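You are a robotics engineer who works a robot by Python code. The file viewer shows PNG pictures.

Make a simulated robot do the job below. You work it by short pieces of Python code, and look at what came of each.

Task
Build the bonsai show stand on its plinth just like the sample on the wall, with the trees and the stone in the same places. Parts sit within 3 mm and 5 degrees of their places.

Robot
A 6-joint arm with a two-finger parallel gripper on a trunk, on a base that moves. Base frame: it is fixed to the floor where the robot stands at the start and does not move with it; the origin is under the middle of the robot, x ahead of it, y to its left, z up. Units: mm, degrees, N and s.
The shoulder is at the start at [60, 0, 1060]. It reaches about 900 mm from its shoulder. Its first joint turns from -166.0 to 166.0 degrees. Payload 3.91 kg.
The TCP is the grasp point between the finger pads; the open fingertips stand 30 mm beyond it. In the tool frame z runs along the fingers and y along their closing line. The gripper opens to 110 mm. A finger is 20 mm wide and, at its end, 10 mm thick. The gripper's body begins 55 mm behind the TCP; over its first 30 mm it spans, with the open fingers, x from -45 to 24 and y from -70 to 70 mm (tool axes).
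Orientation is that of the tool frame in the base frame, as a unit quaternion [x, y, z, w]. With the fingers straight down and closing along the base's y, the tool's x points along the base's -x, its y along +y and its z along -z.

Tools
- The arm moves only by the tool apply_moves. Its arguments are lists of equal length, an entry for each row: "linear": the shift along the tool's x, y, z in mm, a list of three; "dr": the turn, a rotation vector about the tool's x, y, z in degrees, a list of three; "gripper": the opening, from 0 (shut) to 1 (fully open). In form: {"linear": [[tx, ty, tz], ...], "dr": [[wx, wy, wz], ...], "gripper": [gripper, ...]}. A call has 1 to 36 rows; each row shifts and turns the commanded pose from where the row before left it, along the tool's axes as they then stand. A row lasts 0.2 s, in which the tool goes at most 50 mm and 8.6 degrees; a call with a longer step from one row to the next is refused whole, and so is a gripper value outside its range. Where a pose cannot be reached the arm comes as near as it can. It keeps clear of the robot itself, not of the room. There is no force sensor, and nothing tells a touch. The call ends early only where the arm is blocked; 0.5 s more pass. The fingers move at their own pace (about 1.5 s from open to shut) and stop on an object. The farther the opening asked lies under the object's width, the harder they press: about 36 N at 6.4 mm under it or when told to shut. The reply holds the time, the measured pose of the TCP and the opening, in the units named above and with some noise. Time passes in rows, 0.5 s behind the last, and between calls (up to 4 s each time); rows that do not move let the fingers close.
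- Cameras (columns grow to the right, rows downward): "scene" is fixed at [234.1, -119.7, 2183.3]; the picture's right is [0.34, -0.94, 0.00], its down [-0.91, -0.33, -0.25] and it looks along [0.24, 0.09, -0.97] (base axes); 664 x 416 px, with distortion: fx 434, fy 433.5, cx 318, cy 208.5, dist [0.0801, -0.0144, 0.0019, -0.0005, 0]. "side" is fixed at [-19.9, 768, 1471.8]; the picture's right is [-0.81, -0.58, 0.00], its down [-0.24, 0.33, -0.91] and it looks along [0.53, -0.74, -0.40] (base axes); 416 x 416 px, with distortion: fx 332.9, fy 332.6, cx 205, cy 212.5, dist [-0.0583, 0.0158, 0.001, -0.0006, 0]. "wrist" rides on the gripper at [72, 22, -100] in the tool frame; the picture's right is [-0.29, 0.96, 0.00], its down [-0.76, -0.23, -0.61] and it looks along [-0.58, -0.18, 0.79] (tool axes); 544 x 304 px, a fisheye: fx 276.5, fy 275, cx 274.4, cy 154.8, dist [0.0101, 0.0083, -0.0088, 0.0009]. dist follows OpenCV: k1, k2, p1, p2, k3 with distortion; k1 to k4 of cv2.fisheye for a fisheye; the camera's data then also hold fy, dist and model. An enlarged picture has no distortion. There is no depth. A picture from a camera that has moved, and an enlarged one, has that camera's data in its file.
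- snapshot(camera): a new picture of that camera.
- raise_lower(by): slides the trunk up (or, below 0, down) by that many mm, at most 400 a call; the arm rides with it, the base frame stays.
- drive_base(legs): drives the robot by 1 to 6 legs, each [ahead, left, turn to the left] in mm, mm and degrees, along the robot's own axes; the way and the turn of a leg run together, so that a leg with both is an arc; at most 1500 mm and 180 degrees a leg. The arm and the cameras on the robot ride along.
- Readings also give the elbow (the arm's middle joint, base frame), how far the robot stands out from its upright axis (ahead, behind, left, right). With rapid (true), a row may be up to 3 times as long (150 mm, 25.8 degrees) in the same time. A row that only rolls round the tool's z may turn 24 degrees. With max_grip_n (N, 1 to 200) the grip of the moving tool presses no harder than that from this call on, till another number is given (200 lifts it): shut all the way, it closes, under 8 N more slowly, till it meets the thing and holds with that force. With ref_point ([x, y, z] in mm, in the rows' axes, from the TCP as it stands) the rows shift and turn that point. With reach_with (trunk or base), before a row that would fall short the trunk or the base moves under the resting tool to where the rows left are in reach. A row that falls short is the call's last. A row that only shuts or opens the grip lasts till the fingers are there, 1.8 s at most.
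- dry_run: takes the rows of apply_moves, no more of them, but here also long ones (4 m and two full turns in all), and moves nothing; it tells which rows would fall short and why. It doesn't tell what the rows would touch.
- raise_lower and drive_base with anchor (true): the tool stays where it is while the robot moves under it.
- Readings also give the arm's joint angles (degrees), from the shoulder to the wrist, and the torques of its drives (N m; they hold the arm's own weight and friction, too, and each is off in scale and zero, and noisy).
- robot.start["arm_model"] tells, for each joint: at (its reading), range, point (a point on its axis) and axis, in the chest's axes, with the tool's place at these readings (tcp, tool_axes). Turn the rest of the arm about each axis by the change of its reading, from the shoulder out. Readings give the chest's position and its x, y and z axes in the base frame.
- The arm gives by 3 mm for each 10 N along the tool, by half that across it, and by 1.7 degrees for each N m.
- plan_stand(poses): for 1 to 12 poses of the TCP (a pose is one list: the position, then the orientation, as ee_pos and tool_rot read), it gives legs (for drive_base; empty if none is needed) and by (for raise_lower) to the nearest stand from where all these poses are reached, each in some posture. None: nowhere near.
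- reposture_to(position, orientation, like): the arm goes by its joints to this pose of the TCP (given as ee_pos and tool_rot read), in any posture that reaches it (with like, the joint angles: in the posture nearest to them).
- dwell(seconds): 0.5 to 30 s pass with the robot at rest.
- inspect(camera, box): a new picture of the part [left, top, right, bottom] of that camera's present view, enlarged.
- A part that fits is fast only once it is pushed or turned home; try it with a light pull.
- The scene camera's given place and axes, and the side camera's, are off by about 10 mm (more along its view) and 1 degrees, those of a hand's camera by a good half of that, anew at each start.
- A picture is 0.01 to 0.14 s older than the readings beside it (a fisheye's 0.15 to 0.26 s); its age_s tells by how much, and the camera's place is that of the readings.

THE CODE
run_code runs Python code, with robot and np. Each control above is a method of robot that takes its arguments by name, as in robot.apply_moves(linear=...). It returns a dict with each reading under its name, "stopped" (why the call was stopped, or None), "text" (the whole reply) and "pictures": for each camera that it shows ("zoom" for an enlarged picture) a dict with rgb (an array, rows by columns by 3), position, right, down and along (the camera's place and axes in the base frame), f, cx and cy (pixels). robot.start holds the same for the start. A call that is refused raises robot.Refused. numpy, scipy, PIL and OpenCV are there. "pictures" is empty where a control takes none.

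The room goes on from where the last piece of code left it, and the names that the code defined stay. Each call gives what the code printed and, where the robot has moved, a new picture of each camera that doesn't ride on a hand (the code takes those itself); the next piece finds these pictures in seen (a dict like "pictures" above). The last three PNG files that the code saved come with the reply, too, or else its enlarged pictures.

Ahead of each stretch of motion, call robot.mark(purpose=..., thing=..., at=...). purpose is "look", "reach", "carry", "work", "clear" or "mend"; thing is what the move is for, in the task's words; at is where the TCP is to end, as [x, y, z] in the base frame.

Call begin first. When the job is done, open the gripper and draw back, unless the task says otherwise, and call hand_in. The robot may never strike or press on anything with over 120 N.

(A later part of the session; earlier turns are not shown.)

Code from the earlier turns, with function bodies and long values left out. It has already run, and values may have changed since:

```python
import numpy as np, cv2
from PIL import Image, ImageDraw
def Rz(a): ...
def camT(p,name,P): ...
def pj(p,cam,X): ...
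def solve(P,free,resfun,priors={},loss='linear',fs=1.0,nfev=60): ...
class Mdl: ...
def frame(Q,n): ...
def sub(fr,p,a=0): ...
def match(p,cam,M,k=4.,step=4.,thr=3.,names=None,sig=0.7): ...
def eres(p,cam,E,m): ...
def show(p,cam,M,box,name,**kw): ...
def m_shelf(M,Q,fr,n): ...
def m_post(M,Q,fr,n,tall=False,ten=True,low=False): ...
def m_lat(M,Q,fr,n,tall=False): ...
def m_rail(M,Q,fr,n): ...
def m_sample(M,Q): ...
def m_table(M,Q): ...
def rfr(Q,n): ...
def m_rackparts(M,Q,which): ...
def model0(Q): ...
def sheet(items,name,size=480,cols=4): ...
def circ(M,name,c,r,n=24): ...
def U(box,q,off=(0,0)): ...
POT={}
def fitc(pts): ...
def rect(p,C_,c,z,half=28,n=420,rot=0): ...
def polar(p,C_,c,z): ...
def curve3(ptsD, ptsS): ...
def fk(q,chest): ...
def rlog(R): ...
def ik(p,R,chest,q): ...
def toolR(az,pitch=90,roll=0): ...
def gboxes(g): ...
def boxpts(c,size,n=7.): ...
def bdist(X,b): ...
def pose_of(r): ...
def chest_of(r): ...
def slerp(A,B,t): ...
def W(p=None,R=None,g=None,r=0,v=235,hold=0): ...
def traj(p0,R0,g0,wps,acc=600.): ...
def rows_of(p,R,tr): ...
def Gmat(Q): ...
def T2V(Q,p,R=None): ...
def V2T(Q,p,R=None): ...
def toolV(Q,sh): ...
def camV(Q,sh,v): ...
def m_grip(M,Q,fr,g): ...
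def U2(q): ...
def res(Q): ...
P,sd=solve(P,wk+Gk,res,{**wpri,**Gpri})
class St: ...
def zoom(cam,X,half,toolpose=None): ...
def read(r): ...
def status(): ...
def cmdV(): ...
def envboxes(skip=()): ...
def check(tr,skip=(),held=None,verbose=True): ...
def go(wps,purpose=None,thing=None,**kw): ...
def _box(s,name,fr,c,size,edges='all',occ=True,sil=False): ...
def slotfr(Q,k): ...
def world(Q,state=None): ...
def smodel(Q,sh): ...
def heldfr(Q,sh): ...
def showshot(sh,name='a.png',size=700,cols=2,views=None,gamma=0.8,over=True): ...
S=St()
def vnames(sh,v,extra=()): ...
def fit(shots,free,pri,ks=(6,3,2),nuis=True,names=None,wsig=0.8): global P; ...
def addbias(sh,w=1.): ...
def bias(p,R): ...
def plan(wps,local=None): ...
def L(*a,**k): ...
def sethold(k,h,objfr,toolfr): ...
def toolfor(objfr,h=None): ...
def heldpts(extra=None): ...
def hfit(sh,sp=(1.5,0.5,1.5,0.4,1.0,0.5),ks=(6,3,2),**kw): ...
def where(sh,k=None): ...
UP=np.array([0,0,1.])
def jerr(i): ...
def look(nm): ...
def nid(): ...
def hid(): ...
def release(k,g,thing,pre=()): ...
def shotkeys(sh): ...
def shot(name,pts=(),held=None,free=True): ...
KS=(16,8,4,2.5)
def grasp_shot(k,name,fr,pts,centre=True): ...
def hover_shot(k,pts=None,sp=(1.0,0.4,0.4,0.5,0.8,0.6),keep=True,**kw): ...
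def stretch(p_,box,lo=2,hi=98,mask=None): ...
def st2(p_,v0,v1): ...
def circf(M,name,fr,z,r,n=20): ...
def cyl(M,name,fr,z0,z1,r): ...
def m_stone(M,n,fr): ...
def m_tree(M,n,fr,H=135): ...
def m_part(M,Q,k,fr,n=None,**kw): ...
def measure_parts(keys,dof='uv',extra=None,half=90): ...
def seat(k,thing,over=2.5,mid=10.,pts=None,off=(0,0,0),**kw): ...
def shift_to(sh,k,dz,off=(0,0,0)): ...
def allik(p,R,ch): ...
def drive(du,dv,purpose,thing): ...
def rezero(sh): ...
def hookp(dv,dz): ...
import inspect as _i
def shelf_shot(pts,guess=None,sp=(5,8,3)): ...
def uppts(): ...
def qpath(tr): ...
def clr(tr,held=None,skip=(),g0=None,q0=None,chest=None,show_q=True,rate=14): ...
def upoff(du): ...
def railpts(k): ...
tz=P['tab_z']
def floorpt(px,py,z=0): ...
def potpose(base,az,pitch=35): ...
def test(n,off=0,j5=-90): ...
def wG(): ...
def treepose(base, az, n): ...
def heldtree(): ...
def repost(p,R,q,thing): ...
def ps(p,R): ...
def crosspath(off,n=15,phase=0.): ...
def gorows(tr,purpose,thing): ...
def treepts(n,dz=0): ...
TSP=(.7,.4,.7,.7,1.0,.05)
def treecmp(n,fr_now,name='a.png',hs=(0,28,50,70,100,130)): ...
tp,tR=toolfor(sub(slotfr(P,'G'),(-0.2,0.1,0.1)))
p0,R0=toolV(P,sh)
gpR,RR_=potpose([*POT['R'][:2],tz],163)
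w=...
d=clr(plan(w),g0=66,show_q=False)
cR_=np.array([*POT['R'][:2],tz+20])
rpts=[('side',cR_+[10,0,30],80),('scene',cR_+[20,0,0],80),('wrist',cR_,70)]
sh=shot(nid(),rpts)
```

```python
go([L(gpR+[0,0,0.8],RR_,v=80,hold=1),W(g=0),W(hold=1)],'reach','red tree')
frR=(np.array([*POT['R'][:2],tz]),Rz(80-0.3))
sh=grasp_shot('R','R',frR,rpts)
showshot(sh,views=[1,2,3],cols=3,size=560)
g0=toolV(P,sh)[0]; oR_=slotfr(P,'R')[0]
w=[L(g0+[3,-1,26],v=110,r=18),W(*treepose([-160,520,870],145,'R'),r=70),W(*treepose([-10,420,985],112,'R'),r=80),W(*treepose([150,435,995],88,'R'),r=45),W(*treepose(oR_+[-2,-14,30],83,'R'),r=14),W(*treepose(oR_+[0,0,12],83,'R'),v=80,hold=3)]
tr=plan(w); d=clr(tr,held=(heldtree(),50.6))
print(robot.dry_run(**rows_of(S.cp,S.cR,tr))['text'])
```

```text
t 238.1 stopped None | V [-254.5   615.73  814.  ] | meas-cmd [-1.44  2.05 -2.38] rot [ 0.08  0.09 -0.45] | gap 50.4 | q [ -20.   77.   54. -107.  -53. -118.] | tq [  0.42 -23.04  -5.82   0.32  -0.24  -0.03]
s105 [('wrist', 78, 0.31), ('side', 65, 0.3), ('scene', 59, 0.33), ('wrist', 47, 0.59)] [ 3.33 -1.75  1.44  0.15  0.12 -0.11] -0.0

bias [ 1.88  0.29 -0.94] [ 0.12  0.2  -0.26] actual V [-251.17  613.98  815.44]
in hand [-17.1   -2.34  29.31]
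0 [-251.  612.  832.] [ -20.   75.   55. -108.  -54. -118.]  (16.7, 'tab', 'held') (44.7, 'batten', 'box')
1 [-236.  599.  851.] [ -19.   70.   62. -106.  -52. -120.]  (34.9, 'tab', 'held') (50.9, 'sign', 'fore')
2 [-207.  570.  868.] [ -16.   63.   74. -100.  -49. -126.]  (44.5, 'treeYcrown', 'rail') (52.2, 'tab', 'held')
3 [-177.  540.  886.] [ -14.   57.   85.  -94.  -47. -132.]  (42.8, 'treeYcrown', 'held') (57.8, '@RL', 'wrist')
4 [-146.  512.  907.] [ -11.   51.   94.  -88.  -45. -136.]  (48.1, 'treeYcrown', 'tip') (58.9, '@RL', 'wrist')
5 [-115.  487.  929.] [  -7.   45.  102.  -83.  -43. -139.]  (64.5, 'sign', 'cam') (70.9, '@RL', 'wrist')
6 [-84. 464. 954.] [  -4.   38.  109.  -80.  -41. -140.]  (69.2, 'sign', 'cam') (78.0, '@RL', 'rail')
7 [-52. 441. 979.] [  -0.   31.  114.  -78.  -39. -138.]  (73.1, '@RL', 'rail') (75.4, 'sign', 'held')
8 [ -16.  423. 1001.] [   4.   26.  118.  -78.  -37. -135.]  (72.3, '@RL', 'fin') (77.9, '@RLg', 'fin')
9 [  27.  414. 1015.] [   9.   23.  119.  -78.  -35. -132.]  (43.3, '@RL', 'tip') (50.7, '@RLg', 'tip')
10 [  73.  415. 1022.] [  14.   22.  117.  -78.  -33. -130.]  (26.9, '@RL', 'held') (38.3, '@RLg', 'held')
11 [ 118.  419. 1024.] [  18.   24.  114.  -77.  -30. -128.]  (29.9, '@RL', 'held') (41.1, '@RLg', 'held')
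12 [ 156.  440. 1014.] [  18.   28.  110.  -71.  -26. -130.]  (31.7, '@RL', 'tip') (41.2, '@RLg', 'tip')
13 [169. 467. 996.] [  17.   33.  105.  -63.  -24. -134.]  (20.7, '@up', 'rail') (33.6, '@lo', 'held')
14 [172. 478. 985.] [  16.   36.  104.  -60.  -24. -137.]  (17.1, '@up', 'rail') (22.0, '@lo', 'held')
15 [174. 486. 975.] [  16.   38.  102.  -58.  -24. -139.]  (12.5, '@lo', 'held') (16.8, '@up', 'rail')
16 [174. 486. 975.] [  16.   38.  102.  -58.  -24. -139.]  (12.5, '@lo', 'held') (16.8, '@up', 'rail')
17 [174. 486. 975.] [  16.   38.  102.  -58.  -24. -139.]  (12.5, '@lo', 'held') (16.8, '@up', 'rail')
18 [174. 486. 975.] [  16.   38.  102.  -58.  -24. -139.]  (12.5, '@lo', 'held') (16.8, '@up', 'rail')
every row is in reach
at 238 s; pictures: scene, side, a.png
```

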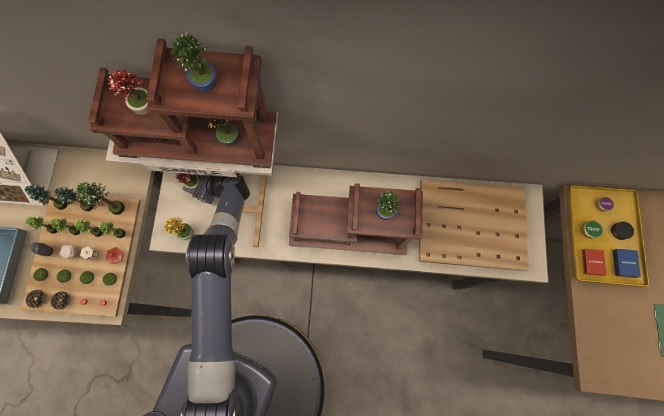

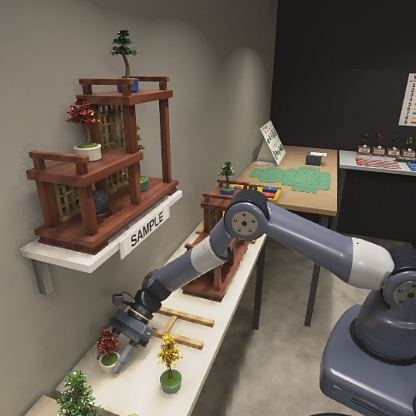

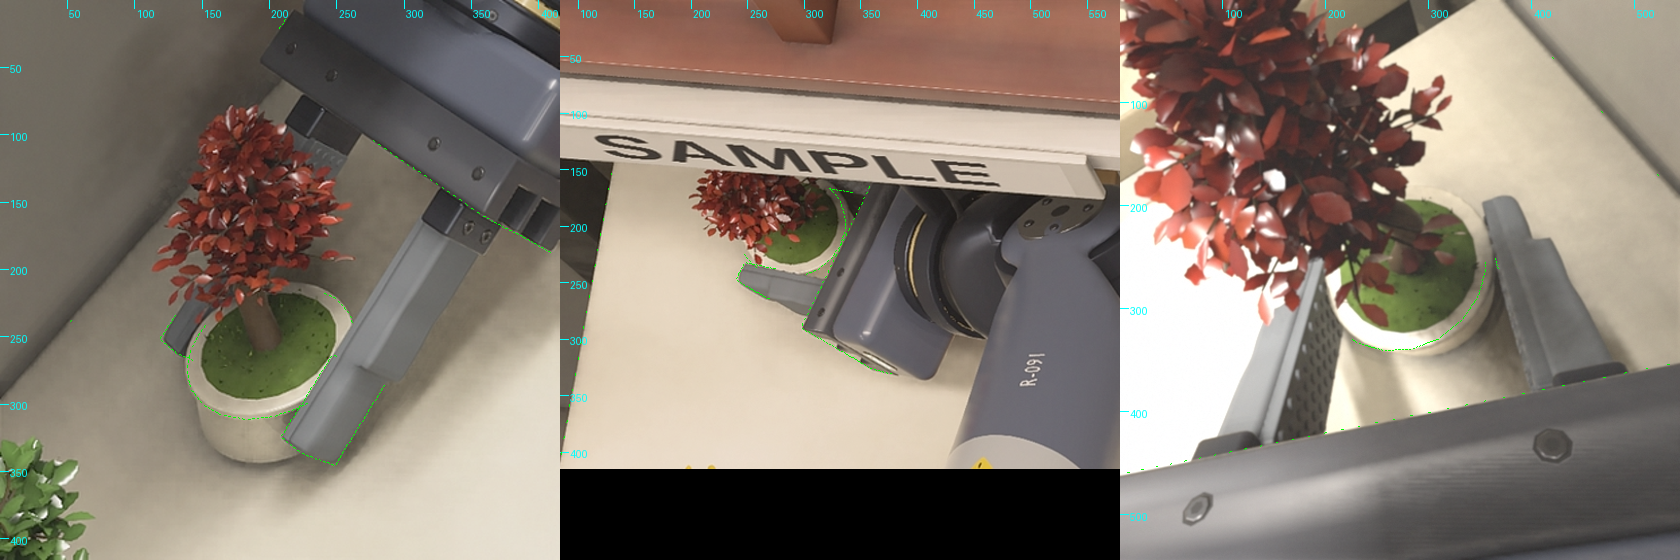

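```python
w[-1]=W(*treepose(oR_+[-1,0,13],83,'R'),v=80,hold=3)
go(w,'carry','red tree')
sh=shot(nid(),treepts('R',12),S.held); hfit(sh,sp=(1.5,.4,1.5,.7,1.0,.05),ks=(24,)+KS); addbias(sh); where(sh); showshot(sh)
treecmp('R',heldfr(P,sh)[0],'b.png')
```

```text
t 242.2 stopped None | V [169.73 485.9  976.94] | meas-cmd [-2.83  0.15  0.53] rot [ 0.02 -0.05 -0.2 ] | gap 50.4 | q [  15.   38.  103.  -57.  -24. -140.] | tq [ -0.12 -16.23  -5.97   0.08  -0.86   0.06]
s107 [('wrist', 202, 0.52), ('side', 75, 0.17), ('scene', 62, 0.35), ('wrist', 118, 0.34)] [ 2.85 -1.94  0.13  0.02  0.1  -0.19] 0.33
h106_0 -17.65(0.25) | h106_1 -0.10(0.22) | h106_2 29.14(0.43) | h106_3 -0.22(0.59) | h106_4 0.53(0.65) | h106_5 -0.00(0.05)
bias [ 0.01 -1.8   0.67] [ 0.1  -0.2  -0.08] actual V [172.58 483.96 977.07]
part - place [-2.3  -1.05 13.97] rot [ 0.74 -0.2   0.  ]
at 242 s; pictures: scene, side, a.png, b.png
```

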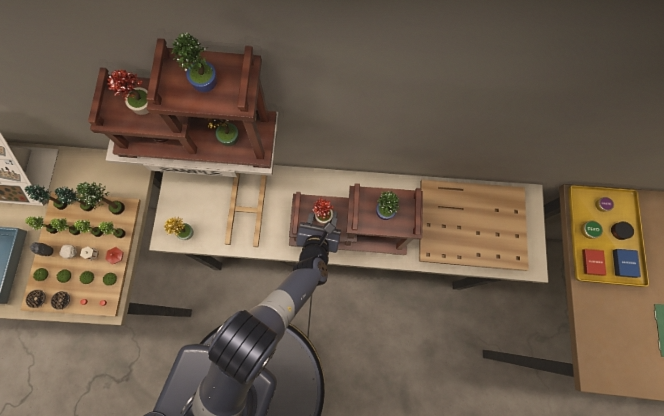

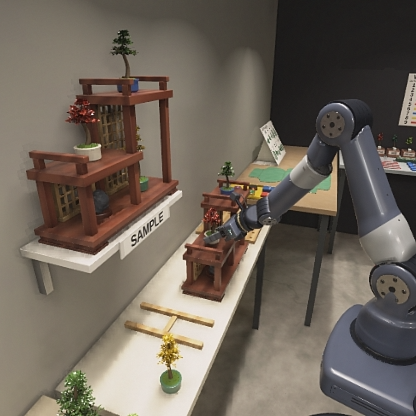

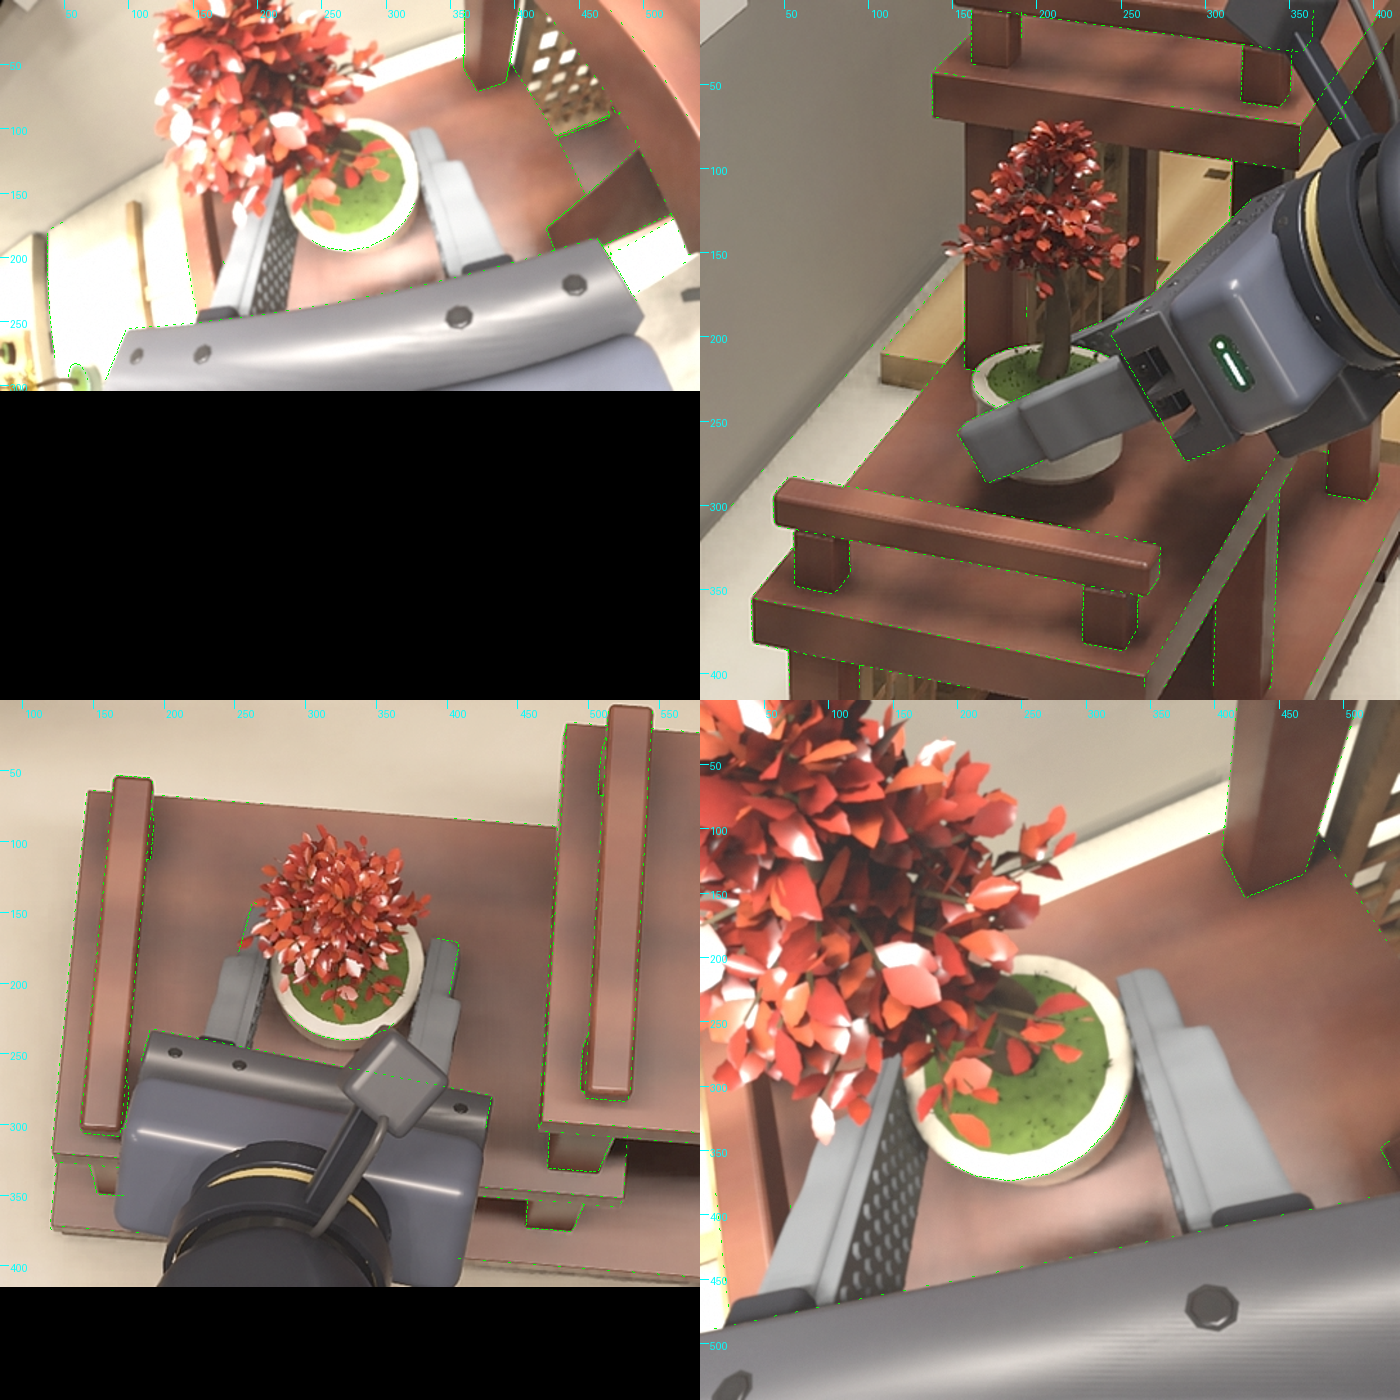

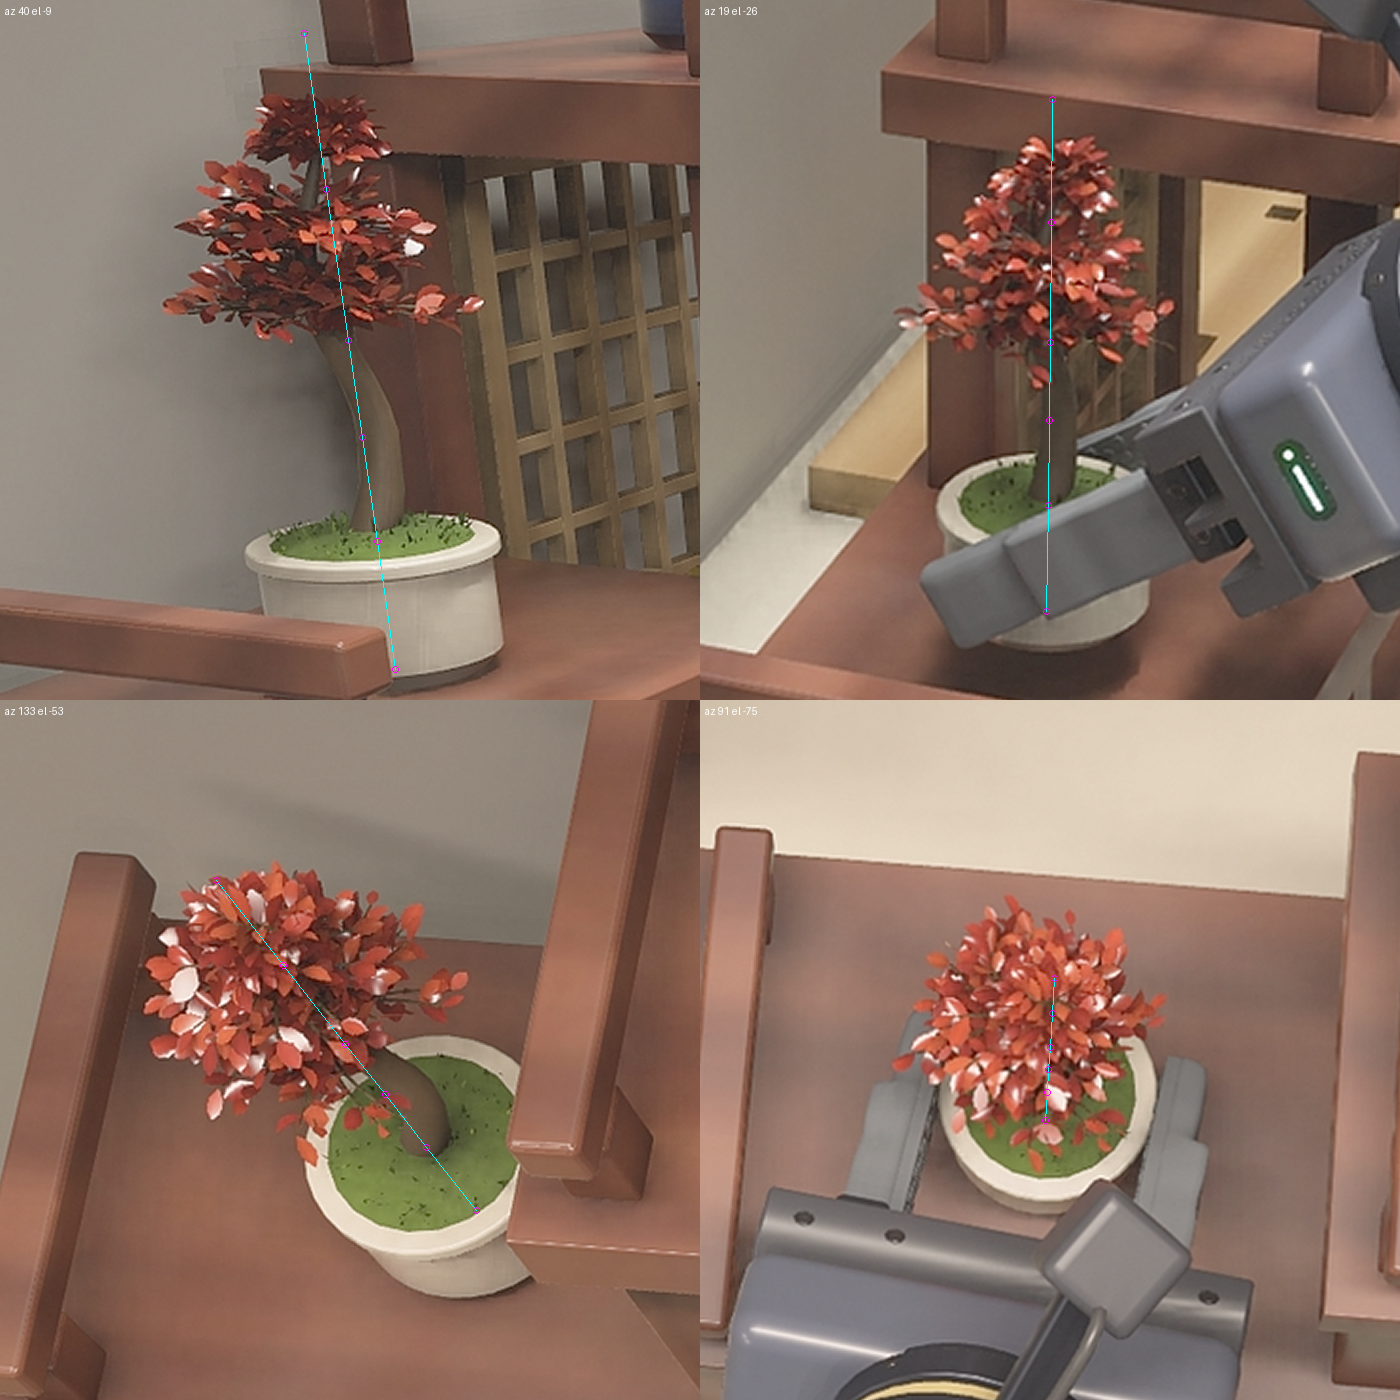

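```python
h=S.held[1]; P[h+'_4']*=0.5; P[h+'_3']=0.; hfit(sh,sp=(1.5,.4,1.5,.3,.4,.05),ks=(4,2.5)); S.h0={k:P[k] for k in S.h0}
tp,tR=toolfor(sub(slotfr(P,'R'),(0,0.2,0)))
go([L(tp+7*UP,tR,v=35,r=4),L(tp-0.9*UP,v=22,hold=3)],'carry','red tree')
sh=shot(nid(),treepts('R'),S.held); hfit(sh,sp=TSP,ks=KS); where(sh); print('tool-seat',toolV(P,sh)[0]-tp); showshot(sh,views=[1,2,3],cols=3,size=560)
p0,R0=toolV(P,sh); addbias(sh)
gpY,RY=potpose([*POT['Y'][:2],tz],149)
w=[L(p0-72*R0[:,2],g=66,v=140,r=24),W([95,372,1005],toolR(92,35),r=60),W([-110,365,925],toolR(135,35),r=70),W(gpY-75*RY[:,2],RY,r=18),W(gpY-45*RY[:,2],RY,v=120,hold=3)]
S.built.append('R'); d=clr(plan(w+[W(gpY)]),g0=66); S.built.remove('R')
print(robot.dry_run(**rows_of(S.cp,S.cR,plan(w+[W(gpY)])))['text'])
```

```text
s107 [('wrist', 203, 0.52), ('side', 75, 0.21), ('scene', 62, 0.33), ('wrist', 119, 0.35)] [ 2.85 -1.95  0.14  0.02  0.1  -0.19] 0.33
h106_0 -17.72(0.23) | h106_1 -0.14(0.18) | h106_2 28.91(0.31) | h106_3 -0.04(0.29) | h106_4 0.14(0.37) | h106_5 -0.00(0.05)
t 243.4 stopped None | V [174.13 487.15 962.34] | meas-cmd [-0.79 -0.26  0.79] rot [ 0.07  0.03 -0.35] | gap 50.4 | q [  15.   40.  102.  -54.  -24. -143.] | tq [ -0.37 -14.74  -4.     0.    -0.32   0.01]
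s108 [('wrist', 206, 0.39), ('side', 73, 0.14), ('scene', 60, 0.3), ('wrist', 96, 0.3)] [ 1.95 -1.    0.15  0.03  0.16 -0.32] 0.24
h106_0 -17.57(0.24) | h106_1 -0.13(0.22) | h106_2 28.91(0.38) | h106_3 -0.22(0.58) | h106_4 0.35(0.58) | h106_5 -0.00(0.05)
part - place [ 1.19  0.88 -0.47] rot [ 0.28 -0.16 -0.21]
tool-seat [ 1.14  0.54 -0.62]
bias [ 1.16 -1.26  0.94] [ 0.2  -0.23 -0.14] actual V [176.09 486.16 962.49]
0 [173. 474. 971.] [  16.   38.  104.  -57.  -24. -141.]  (8.2, '@Rpot', 'tip') (13.5, '@Rcrown', 'fin')
1 [170. 452. 986.] [  18.   34.  108.  -60.  -25. -138.]  (13.8, '@Rcrown', 'tip') (17.6, '@Rpot', 'tip')
2 [163. 430. 999.] [  19.   29.  111.  -63.  -26. -136.]  (17.4, '@Rcrown', 'tip') (22.2, '@RL', 'tip')
3 [ 134.  404. 1003.] [  19.   25.  117.  -65.  -29. -137.]  (19.2, '@RL', 'tip') (32.1, '@RLg', 'tip')
4 [  96.  381. 1001.] [  18.   23.  123.  -66.  -32. -140.]  (44.5, '@RL', 'tip') (54.1, '@lo', 'tip')
5 [ 56. 372. 990.] [  16.   23.  126.  -67.  -36. -144.]  (33.0, '@RL', 'tip') (44.8, '@RLg', 'tip')
6 [ 19. 371. 975.] [  12.   26.  127.  -68.  -40. -148.]  (44.3, '@lo', 'tip') (46.3, '@RL', 'tip')
7 [-17. 369. 961.] [   8.   29.  127.  -69.  -42. -152.]  (71.6, '@lo', 'tip') (79.0, '@RL', 'fin')
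8 [-54. 368. 947.] [   4.   32.  127.  -69.  -45. -155.]  (100.0, '@lo', 'fin') (109.4, '@RL', 'rail')
9 [-92. 369. 931.] [  -1.   36.  125.  -70.  -46. -158.]  (105.9, 'treeYcrown', 'tip') (107.6, 'batten', 'tip')
10 [-130.  378.  909.] [  -7.   42.  122.  -70.  -47. -161.]  (75.4, 'treeYcrown', 'tip') (82.7, 'batten', 'tip')
11 [-164.  394.  884.] [ -12.   47.  116.  -70.  -48. -161.]  (43.9, 'treeYcrown', 'tip') (63.6, 'batten', 'tip')
12 [-193.  409.  862.] [ -16.   52.  111.  -71.  -48. -161.]  (24.2, 'treeYcrown', 'tip') (48.7, 'treeYtrunk', 'tip')
13 [-210.  419.  849.] [ -18.   55.  108.  -69.  -47. -161.]  (19.2, 'treeYcrown', 'tip') (28.9, 'treeYpot', 'tip')
14 [-219.  425.  841.] [ -20.   57.  106.  -68.  -47. -161.]  (18.8, 'treeYpot', 'tip') (19.2, 'treeYcrown', 'tip')
15 [-219.  425.  841.] [ -20.   57.  106.  -68.  -47. -161.]  (18.8, 'treeYpot', 'tip') (19.2, 'treeYcrown', 'tip')
16 [-219.  425.  841.] [ -20.   57.  106.  -68.  -47. -161.]  (18.8, 'treeYpot', 'tip') (19.2, 'treeYcrown', 'tip')
17 [-219.  425.  841.] [ -20.   57.  106.  -68.  -47. -161.]  (18.8, 'treeYpot', 'tip') (19.2, 'treeYcrown', 'tip')
18 [-228.  430.  834.] [ -21.   58.  105.  -66.  -46. -161.]  (12.3, 'treeYpot', 'tip') (18.9, 'treeYcrown', 'tip')
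19 [-244.  440.  821.] [ -23.   61.  102.  -64.  -46. -161.]  (8.0, 'treeYpot', 'tip') (10.8, 'tab', 'tip')
20 [-251.  444.  815.] [ -24.   62.  101.  -63.  -45. -161.]  (4.4, 'treeYcrown', 'rail') (5.1, 'tab', 'tip')
every row is in reach
at 243 s; pictures: scene, side, a.png
```

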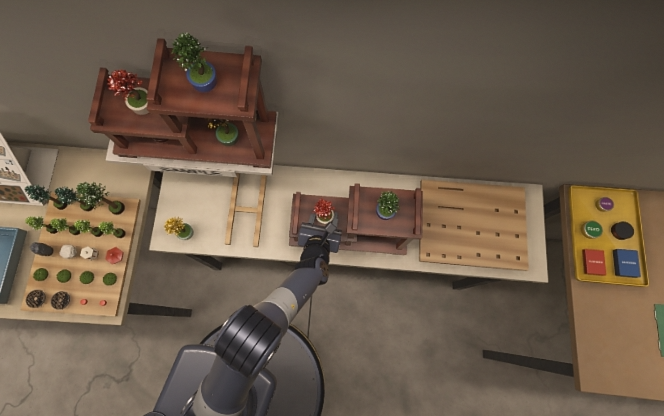

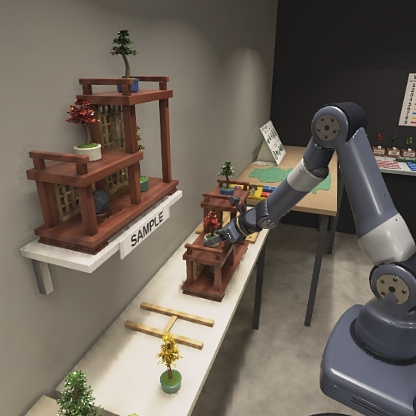

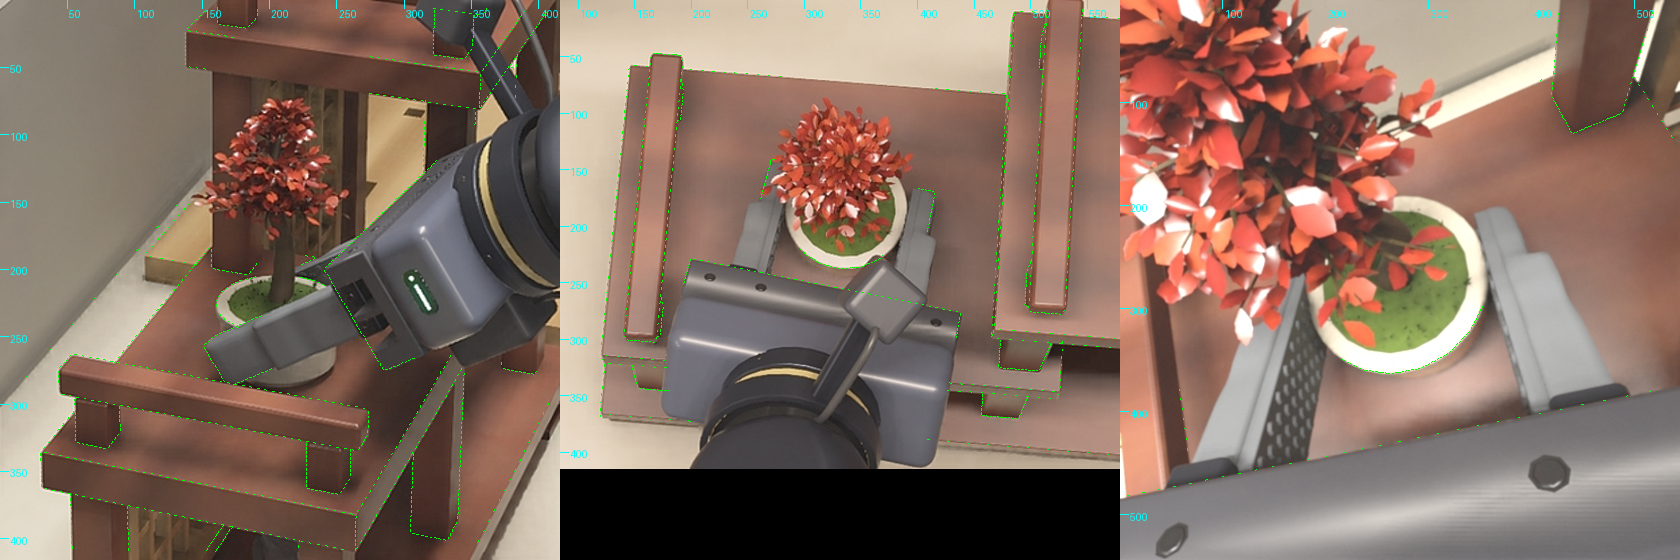

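```python
go([L(tp+[0.1,0,-0.3],tR,v=10,hold=1)],'carry','red tree')
DEP=13.; gpY,RY=potpose([*POT['Y'][:2],tz],149,32)
w=[L(tp-72*R0[:,2],g=66,v=140,r=24),W([100,368,1008],toolR(92,35),r=55),W([-110,362,922],toolR(135,33),r=70),W(gpY-75*RY[:,2],RY,r=18),W(gpY-45*RY[:,2],RY,v=120,hold=3)]
t=robot.dry_run(**rows_of(S.cp,S.cR,plan(w+[W(gpY)])))['text']; assert 'every row' in t,t
release('R',66,'red tree')
go(w,'reach','yellow tree')
cY_=np.array([*POT['Y'][:2],tz+20])
ypts=[('side',cY_+[10,-10,35],85),('scene',cY_+[20,0,0],80),('wrist',cY_,70)]
sh=shot(nid(),ypts); fit([sh],[],{},ks=(24,)+KS); addbias(sh)
print('off',toolV(P,sh)[0]-(gpY-45*RY[:,2]),rlog(toolV(P,sh)[1]@RY.T))
measure_parts(['R'])
showshot(sh)
```

```text
t 244.1 stopped None | V [173.34 487.27 962.04] | meas-cmd [-0.54  0.39  0.17] rot [ 0.21 -0.07 -0.48] | gap 50.4 | q [  15.   40.  102.  -53.  -24. -143.] | tq [ -1.08 -14.81  -3.6    0.    -0.5   -0.03]
t 244.7 stopped None | V [172.02 487.01 961.14] | meas-cmd [-1.86  0.14 -0.73] rot [ 0.11  0.04 -0.49] | gap 66.5 | q [  15.   40.  102.  -53.  -24. -143.] | tq [ -0.28 -15.43  -5.57   0.04  -0.7    0.05]
t 248.4 stopped None | V [-217.51  425.25  838.58] | meas-cmd [-1.    2.03 -0.78] rot [ 0.14 -0.12 -0.25] | gap 66.5 | q [ -19.   59.  106.  -65.  -51. -164.] | tq [ -0.09 -17.68  -1.99   0.1   -0.93  -0.02]
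s109 [('wrist', 86, 0.33), ('side', 62, 0.1), ('scene', 61, 0.22), ('wrist', 83, 0.71)] [ 2.68 -1.61 -0.15  0.22  0.12 -0.02] -0.3

bias [ 1.68  0.41 -0.93] [ 0.12  0.04 -0.06] actual V [-214.84  423.64  838.43]
off [ 1.09  1.05 -0.11] [ 0.06 -0.    0.08]
R [ 0.3   0.17 -0.63  0.  ] sd [0.22 0.1  0.2  0.01]
at 248 s; pictures: scene, side, a.png
```

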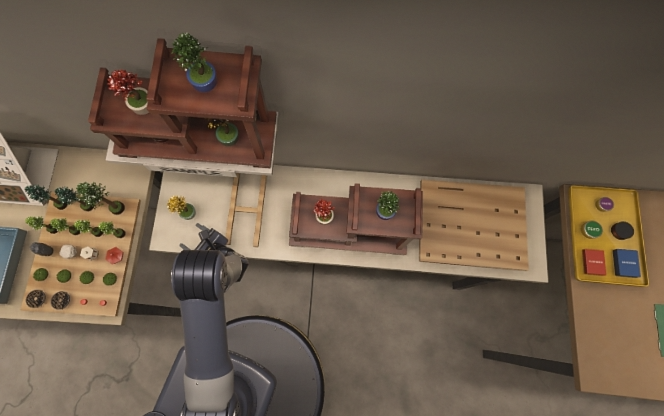

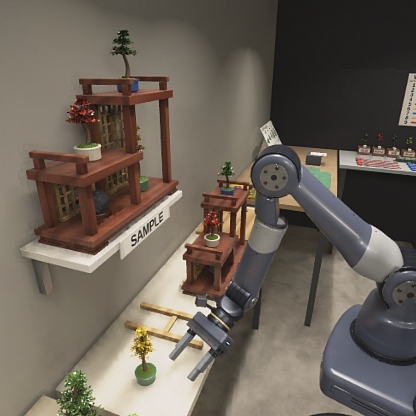

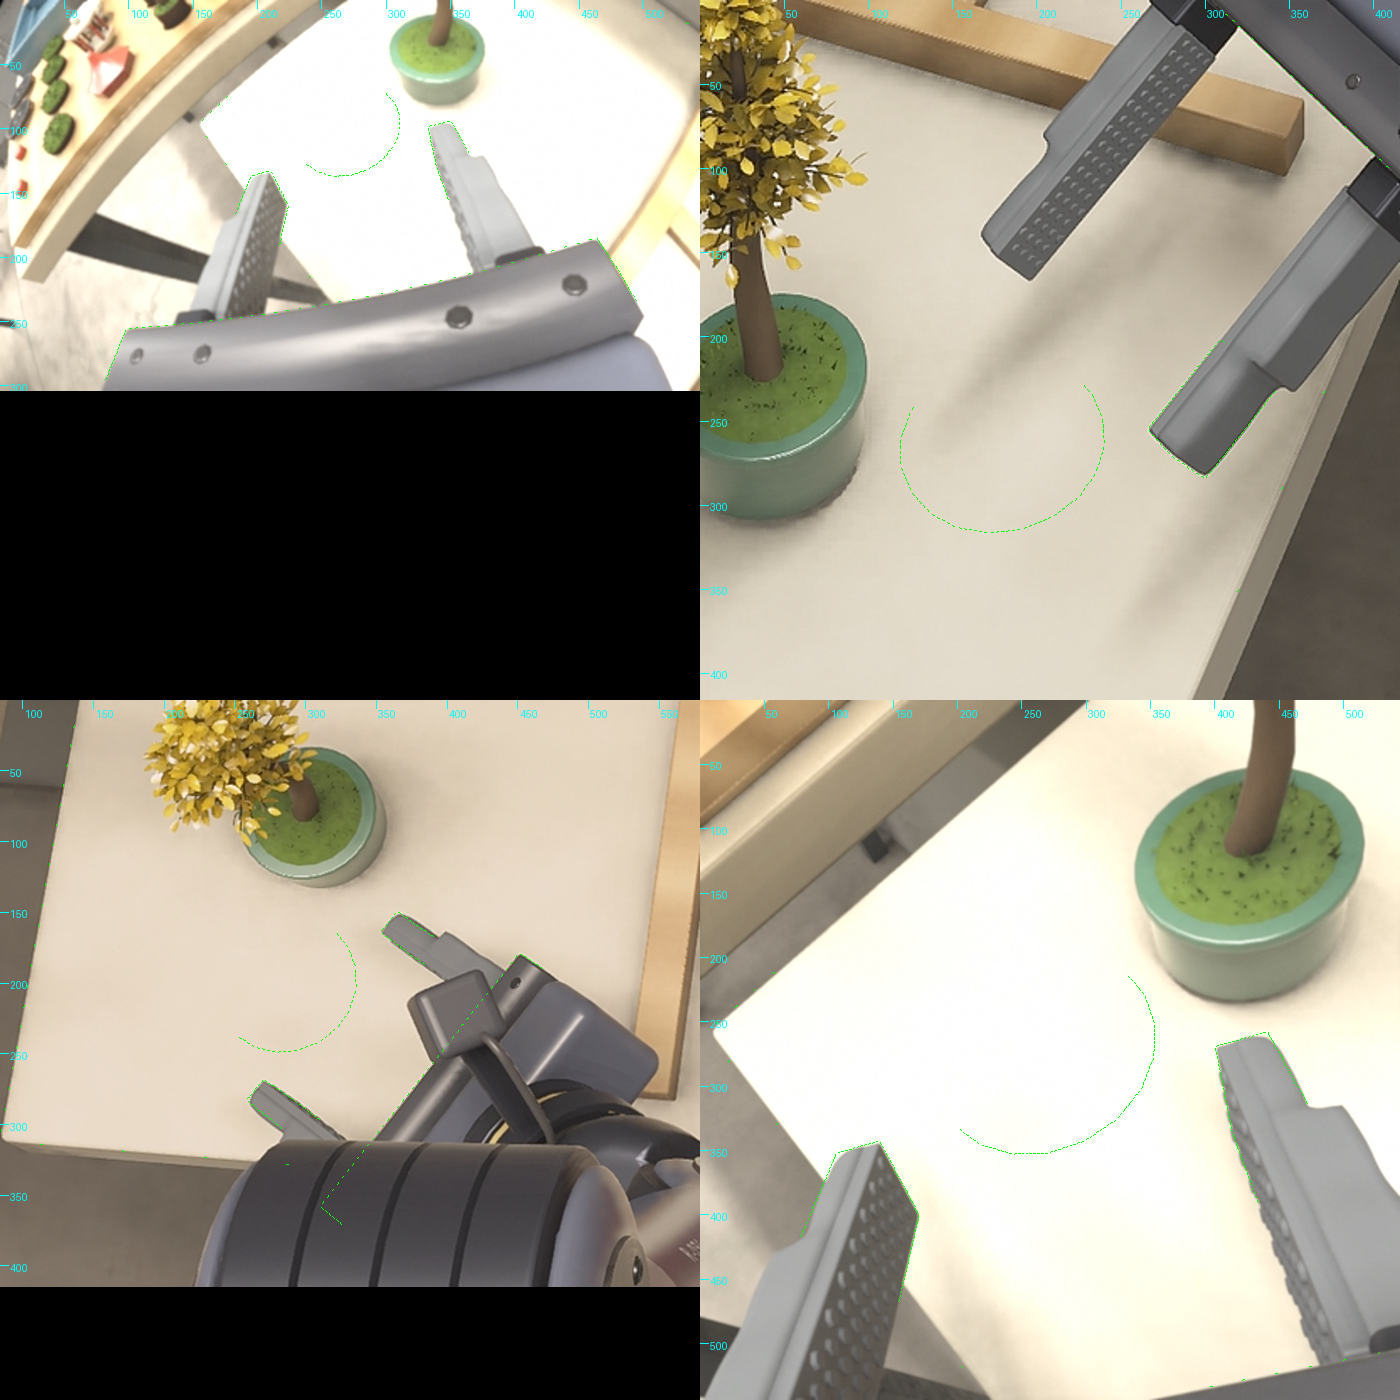

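```python
POT0={k:v.copy() for k,v in POT.items()}
c=floorpt(188.5,209.5,tz+28.4); print(c)
POT['Y'][:2]=c[:2]
def fitpot(n,sh,extra):
    views=[(v[0],camV(P,sh,v)) for v in sh['views'] if v[1]=='wrist']+[(p,camT(p,cn,P)) for p,cn in extra]
    Q={'u':POT[n][0],'v':POT[n][1]}
    def mod(Q):
        M=Mdl(); circf(M,'#rim',(np.array([Q['u'],Q['v'],tz]),np.eye(3)),28.3,25.8); M.box('x',(np.array([Q['u'],Q['v'],tz]),np.eye(3)),[0,0,100],[56,56,64],None); return M
    for kk in(14,8,4,2.5):
        M=mod(Q); ms=[match(p,c,M,k=kk*(0.4 if p.get('model')=='fisheye' else 1),step=3,names=['#']) for p,c in views]
        def res(Q):
            E=mod(Q).edges(); return np.concatenate([eres(p,c,E,m) for (p,c),m in zip(views,ms) if len(m['I'])])
        Q,sd=solve(Q,['u','v'],res,{'u':(POT[n][0],8),'v':(POT[n][1],8)},loss='cauchy',fs=0.7,nfev=12)
    print(Q,sd); POT[n][:2]=Q['u'],Q['v']
    O=Image.new('RGB',(1400,1400))
    for i,(p,c) in enumerate(views[-4:]):
        H,Wd=p['rgb'].shape[:2]; O.paste(show(p,c,mod(Q),[0,0,Wd,H],None,maxs=700,gamma=.9),((i%2)*700,(i//2)*700))
    O.save('a.png')
cY_=np.array([*POT['Y'][:2],tz+25])
sh['views'].append((zoom('wrist',cY_,50),'wrist'))
fitpot('Y',sh,[(zoom('side',cY_+[0,0,40],80),'side'),(zoom('scene',cY_,60),'scene')])
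print('moved by',POT['Y'][:2]-POT0['Y'][:2])
treecmp('Y',np.array([*POT['Y'][:2],tz]),'b.png')
```

```text
[-257.2   521.    813.08]
{'u': np.float64(-259.94558329218455), 'v': np.float64(519.4332125721158)} {'u': np.float64(0.05591165532032544), 'v': np.float64(0.055619553001953495)}
moved by [ 1.05 69.76]
at 248 s; pictures: a.png, b.png
```

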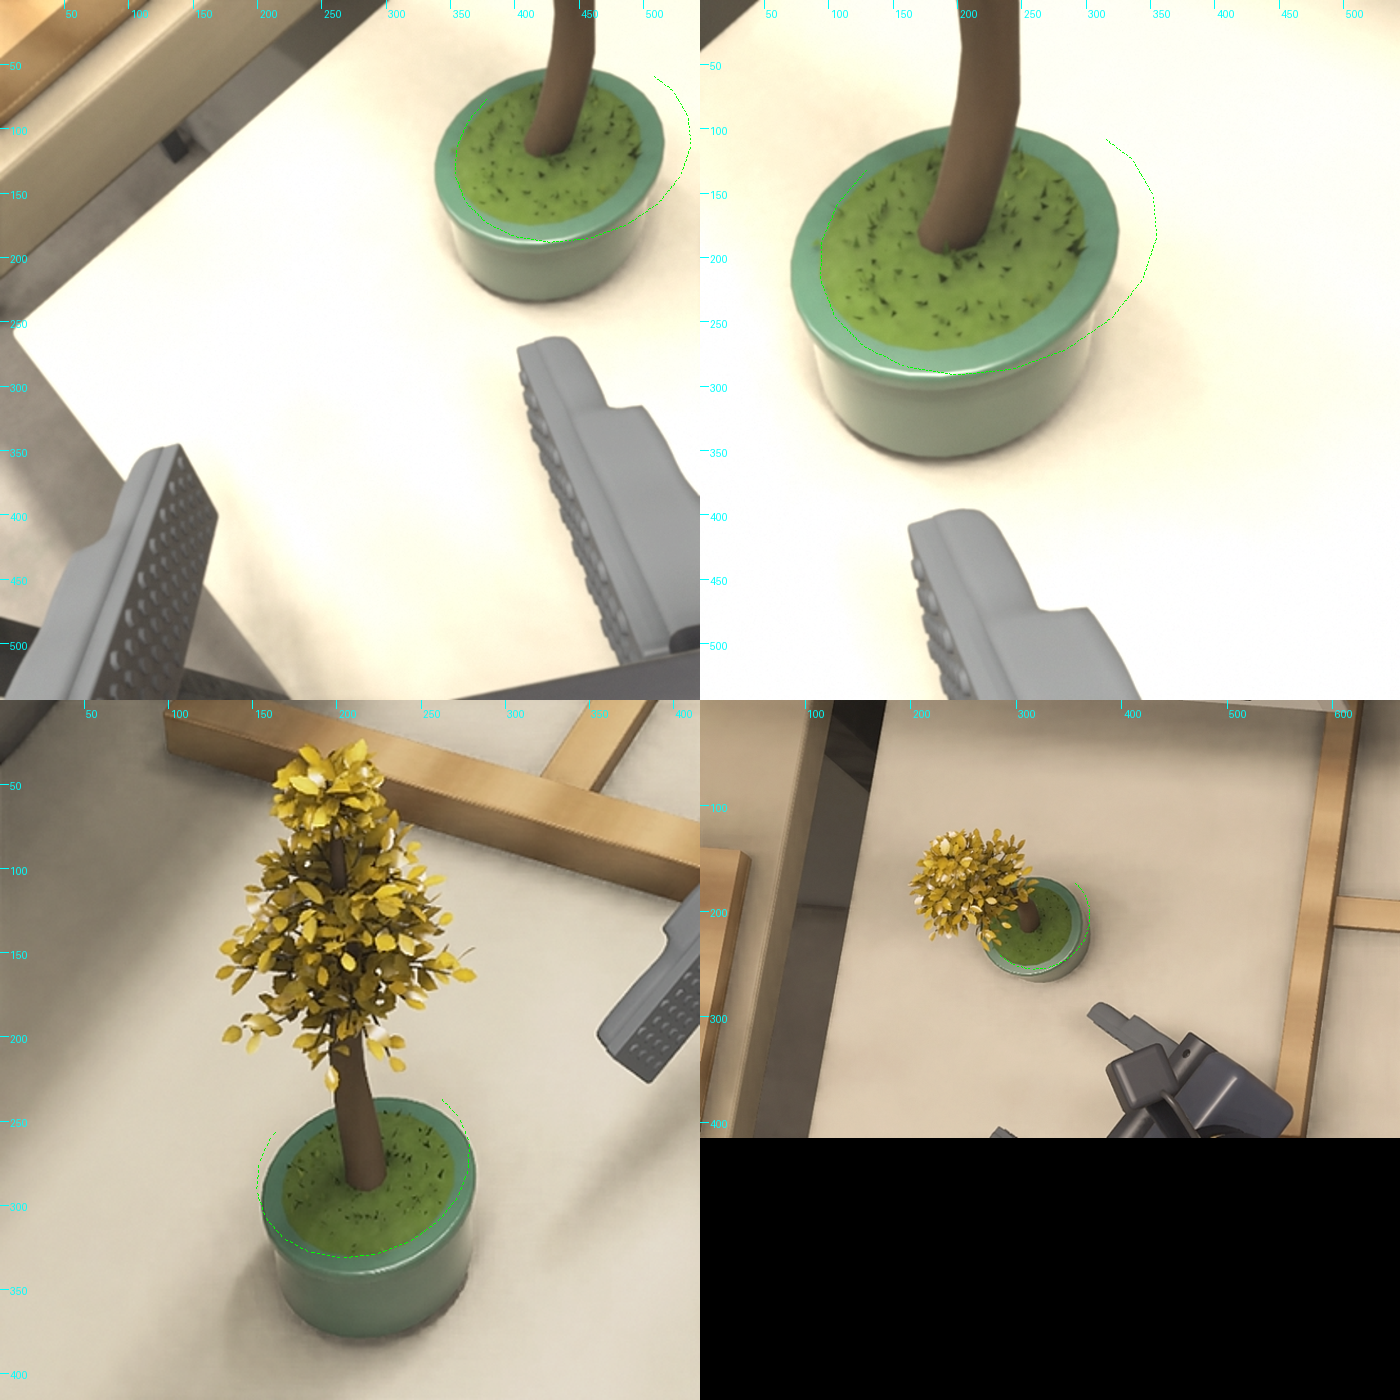

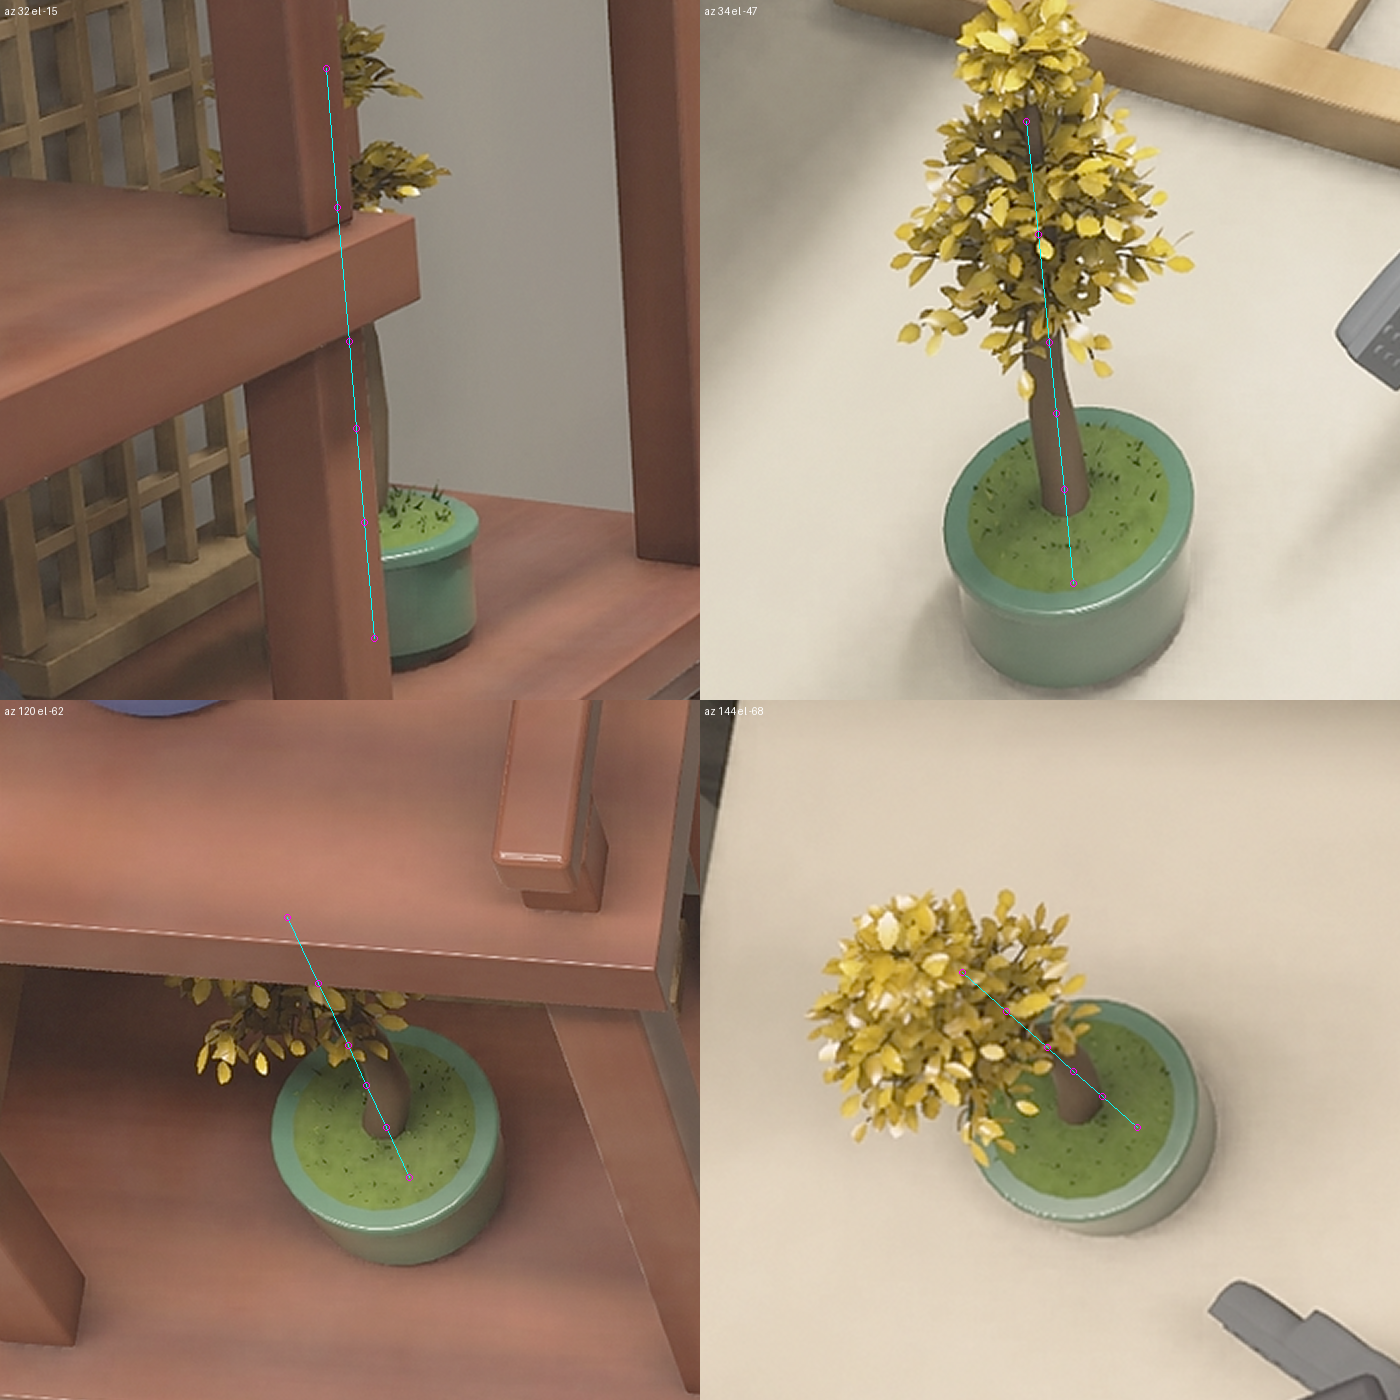

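```python
POT['Y'][:2]+=[-4.2,-3.6]
src=_i.getsource(fitpot).replace('(14,8,4,2.5)','(4,3,2.5)'); exec(src)
cY_=np.array([*POT['Y'][:2],tz+25])
fitpot('Y',sh,[(zoom('side',cY_+[0,0,40],80),'side'),(zoom('scene',cY_,60),'scene')])
print('moved by',POT['Y'][:2]-POT0['Y'][:2])
from scipy import ndimage as ndi
def rect(pic,cam,c,z,n=300,R=24.):
    g=np.linspace(-R,R,n); U,V=np.meshgrid(g,-g); rr=np.hypot(U,V)
    X=np.stack([c[0]+U,c[1]+V,z+0*U],-1).reshape(-1,3); q=np.array(pj(pic,cam,X)).reshape(n,n,2).astype(np.float32)
    return cv2.remap(pic['rgb'],q[...,0],q[...,1],cv2.INTER_CUBIC)
def avgzoom(cam,X,half,k=6):
    zs=[zoom(cam,X,half) for _ in range(k)]; z=dict(zs[0]); z['rgb']=np.mean([x['rgb'] for x in zs],0).astype(np.uint8); return z
cs=np.array([*POT['Y'][2:4],P['S_z']+28])
zS=avgzoom('scene',cs,30); zT=avgzoom('scene',cY_,30); zD=avgzoom('side',cY_,30)
ims=[rect(zS,camT(zS,'scene',P),cs,cs[2]),rect(zT,camT(zT,'scene',P),cY_,tz+28),rect(zD,camT(zD,'side',P),cY_,tz+28),rect(sh['views'][-1][0],camV(P,sh,sh['views'][-1]),cY_,tz+28)]
def feat_(im):
    g=im[...,1].astype(float); d=(ndi.gaussian_filter(g,9)-ndi.gaussian_filter(g,2.2))/ndi.gaussian_filter(g,9)
    s=ndi.gaussian_filter(im.astype(float),(5,5,0)); green=(s[...,1]>s[...,0]*1.06)&(s[...,1]>s[...,2]*1.5)
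    yy,xx=np.mgrid[:300,:300]; m=ndi.binary_erosion(green,iterations=6)&(np.hypot(xx-149.5,yy-149.5)<118)
    return np.clip(d,0,.15)*m,m
F=[feat_(x) for x in ims]
def yawscan(A,B):
    out=[]
    for a in range(0,360,2):
        M_=cv2.getRotationMatrix2D((149.5,149.5),a,1); f=cv2.warpAffine(A[0],M_,(300,300)); m=cv2.warpAffine(A[1].astype(float),M_,(300,300))>.5
        f=(f-f[m].mean())*m; b=(B[0]-B[0][B[1]].mean())*B[1]
        r=cv2.matchTemplate(np.pad(b,9).astype(np.float32),f.astype(np.float32),cv2.TM_CCORR)/np.sqrt((f**2).sum()*(b**2).sum()); out.append((round(float(r.max()),2),a))
    return sorted(out)[::-1][:8]
for j in(1,2,3): print(j,yawscan(F[0],F[j]))
Image.fromarray(np.hstack(ims)).resize((1600,400)).save('b.png')
```

```text
{'u': np.float64(-263.8099953832206), 'v': np.float64(515.8058356318205)} {'u': np.float64(0.03283380778213224), 'v': np.float64(0.032126310723926806)}
moved by [-2.82 66.14]
1 [(0.53, 54), (0.47, 52), (0.39, 56), (0.32, 50), (0.23, 58), (0.23, 48), (0.17, 46), (0.16, 68)]
2 [(0.12, 326), (0.12, 324), (0.12, 322), (0.12, 100), (0.11, 120), (0.11, 102), (0.1, 296), (0.1, 294)]
3 [(0.45, 54), (0.38, 56), (0.38, 52), (0.27, 58), (0.27, 50), (0.19, 60), (0.19, 48), (0.14, 62)]
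at 248 s; pictures: a.png, b.png
```

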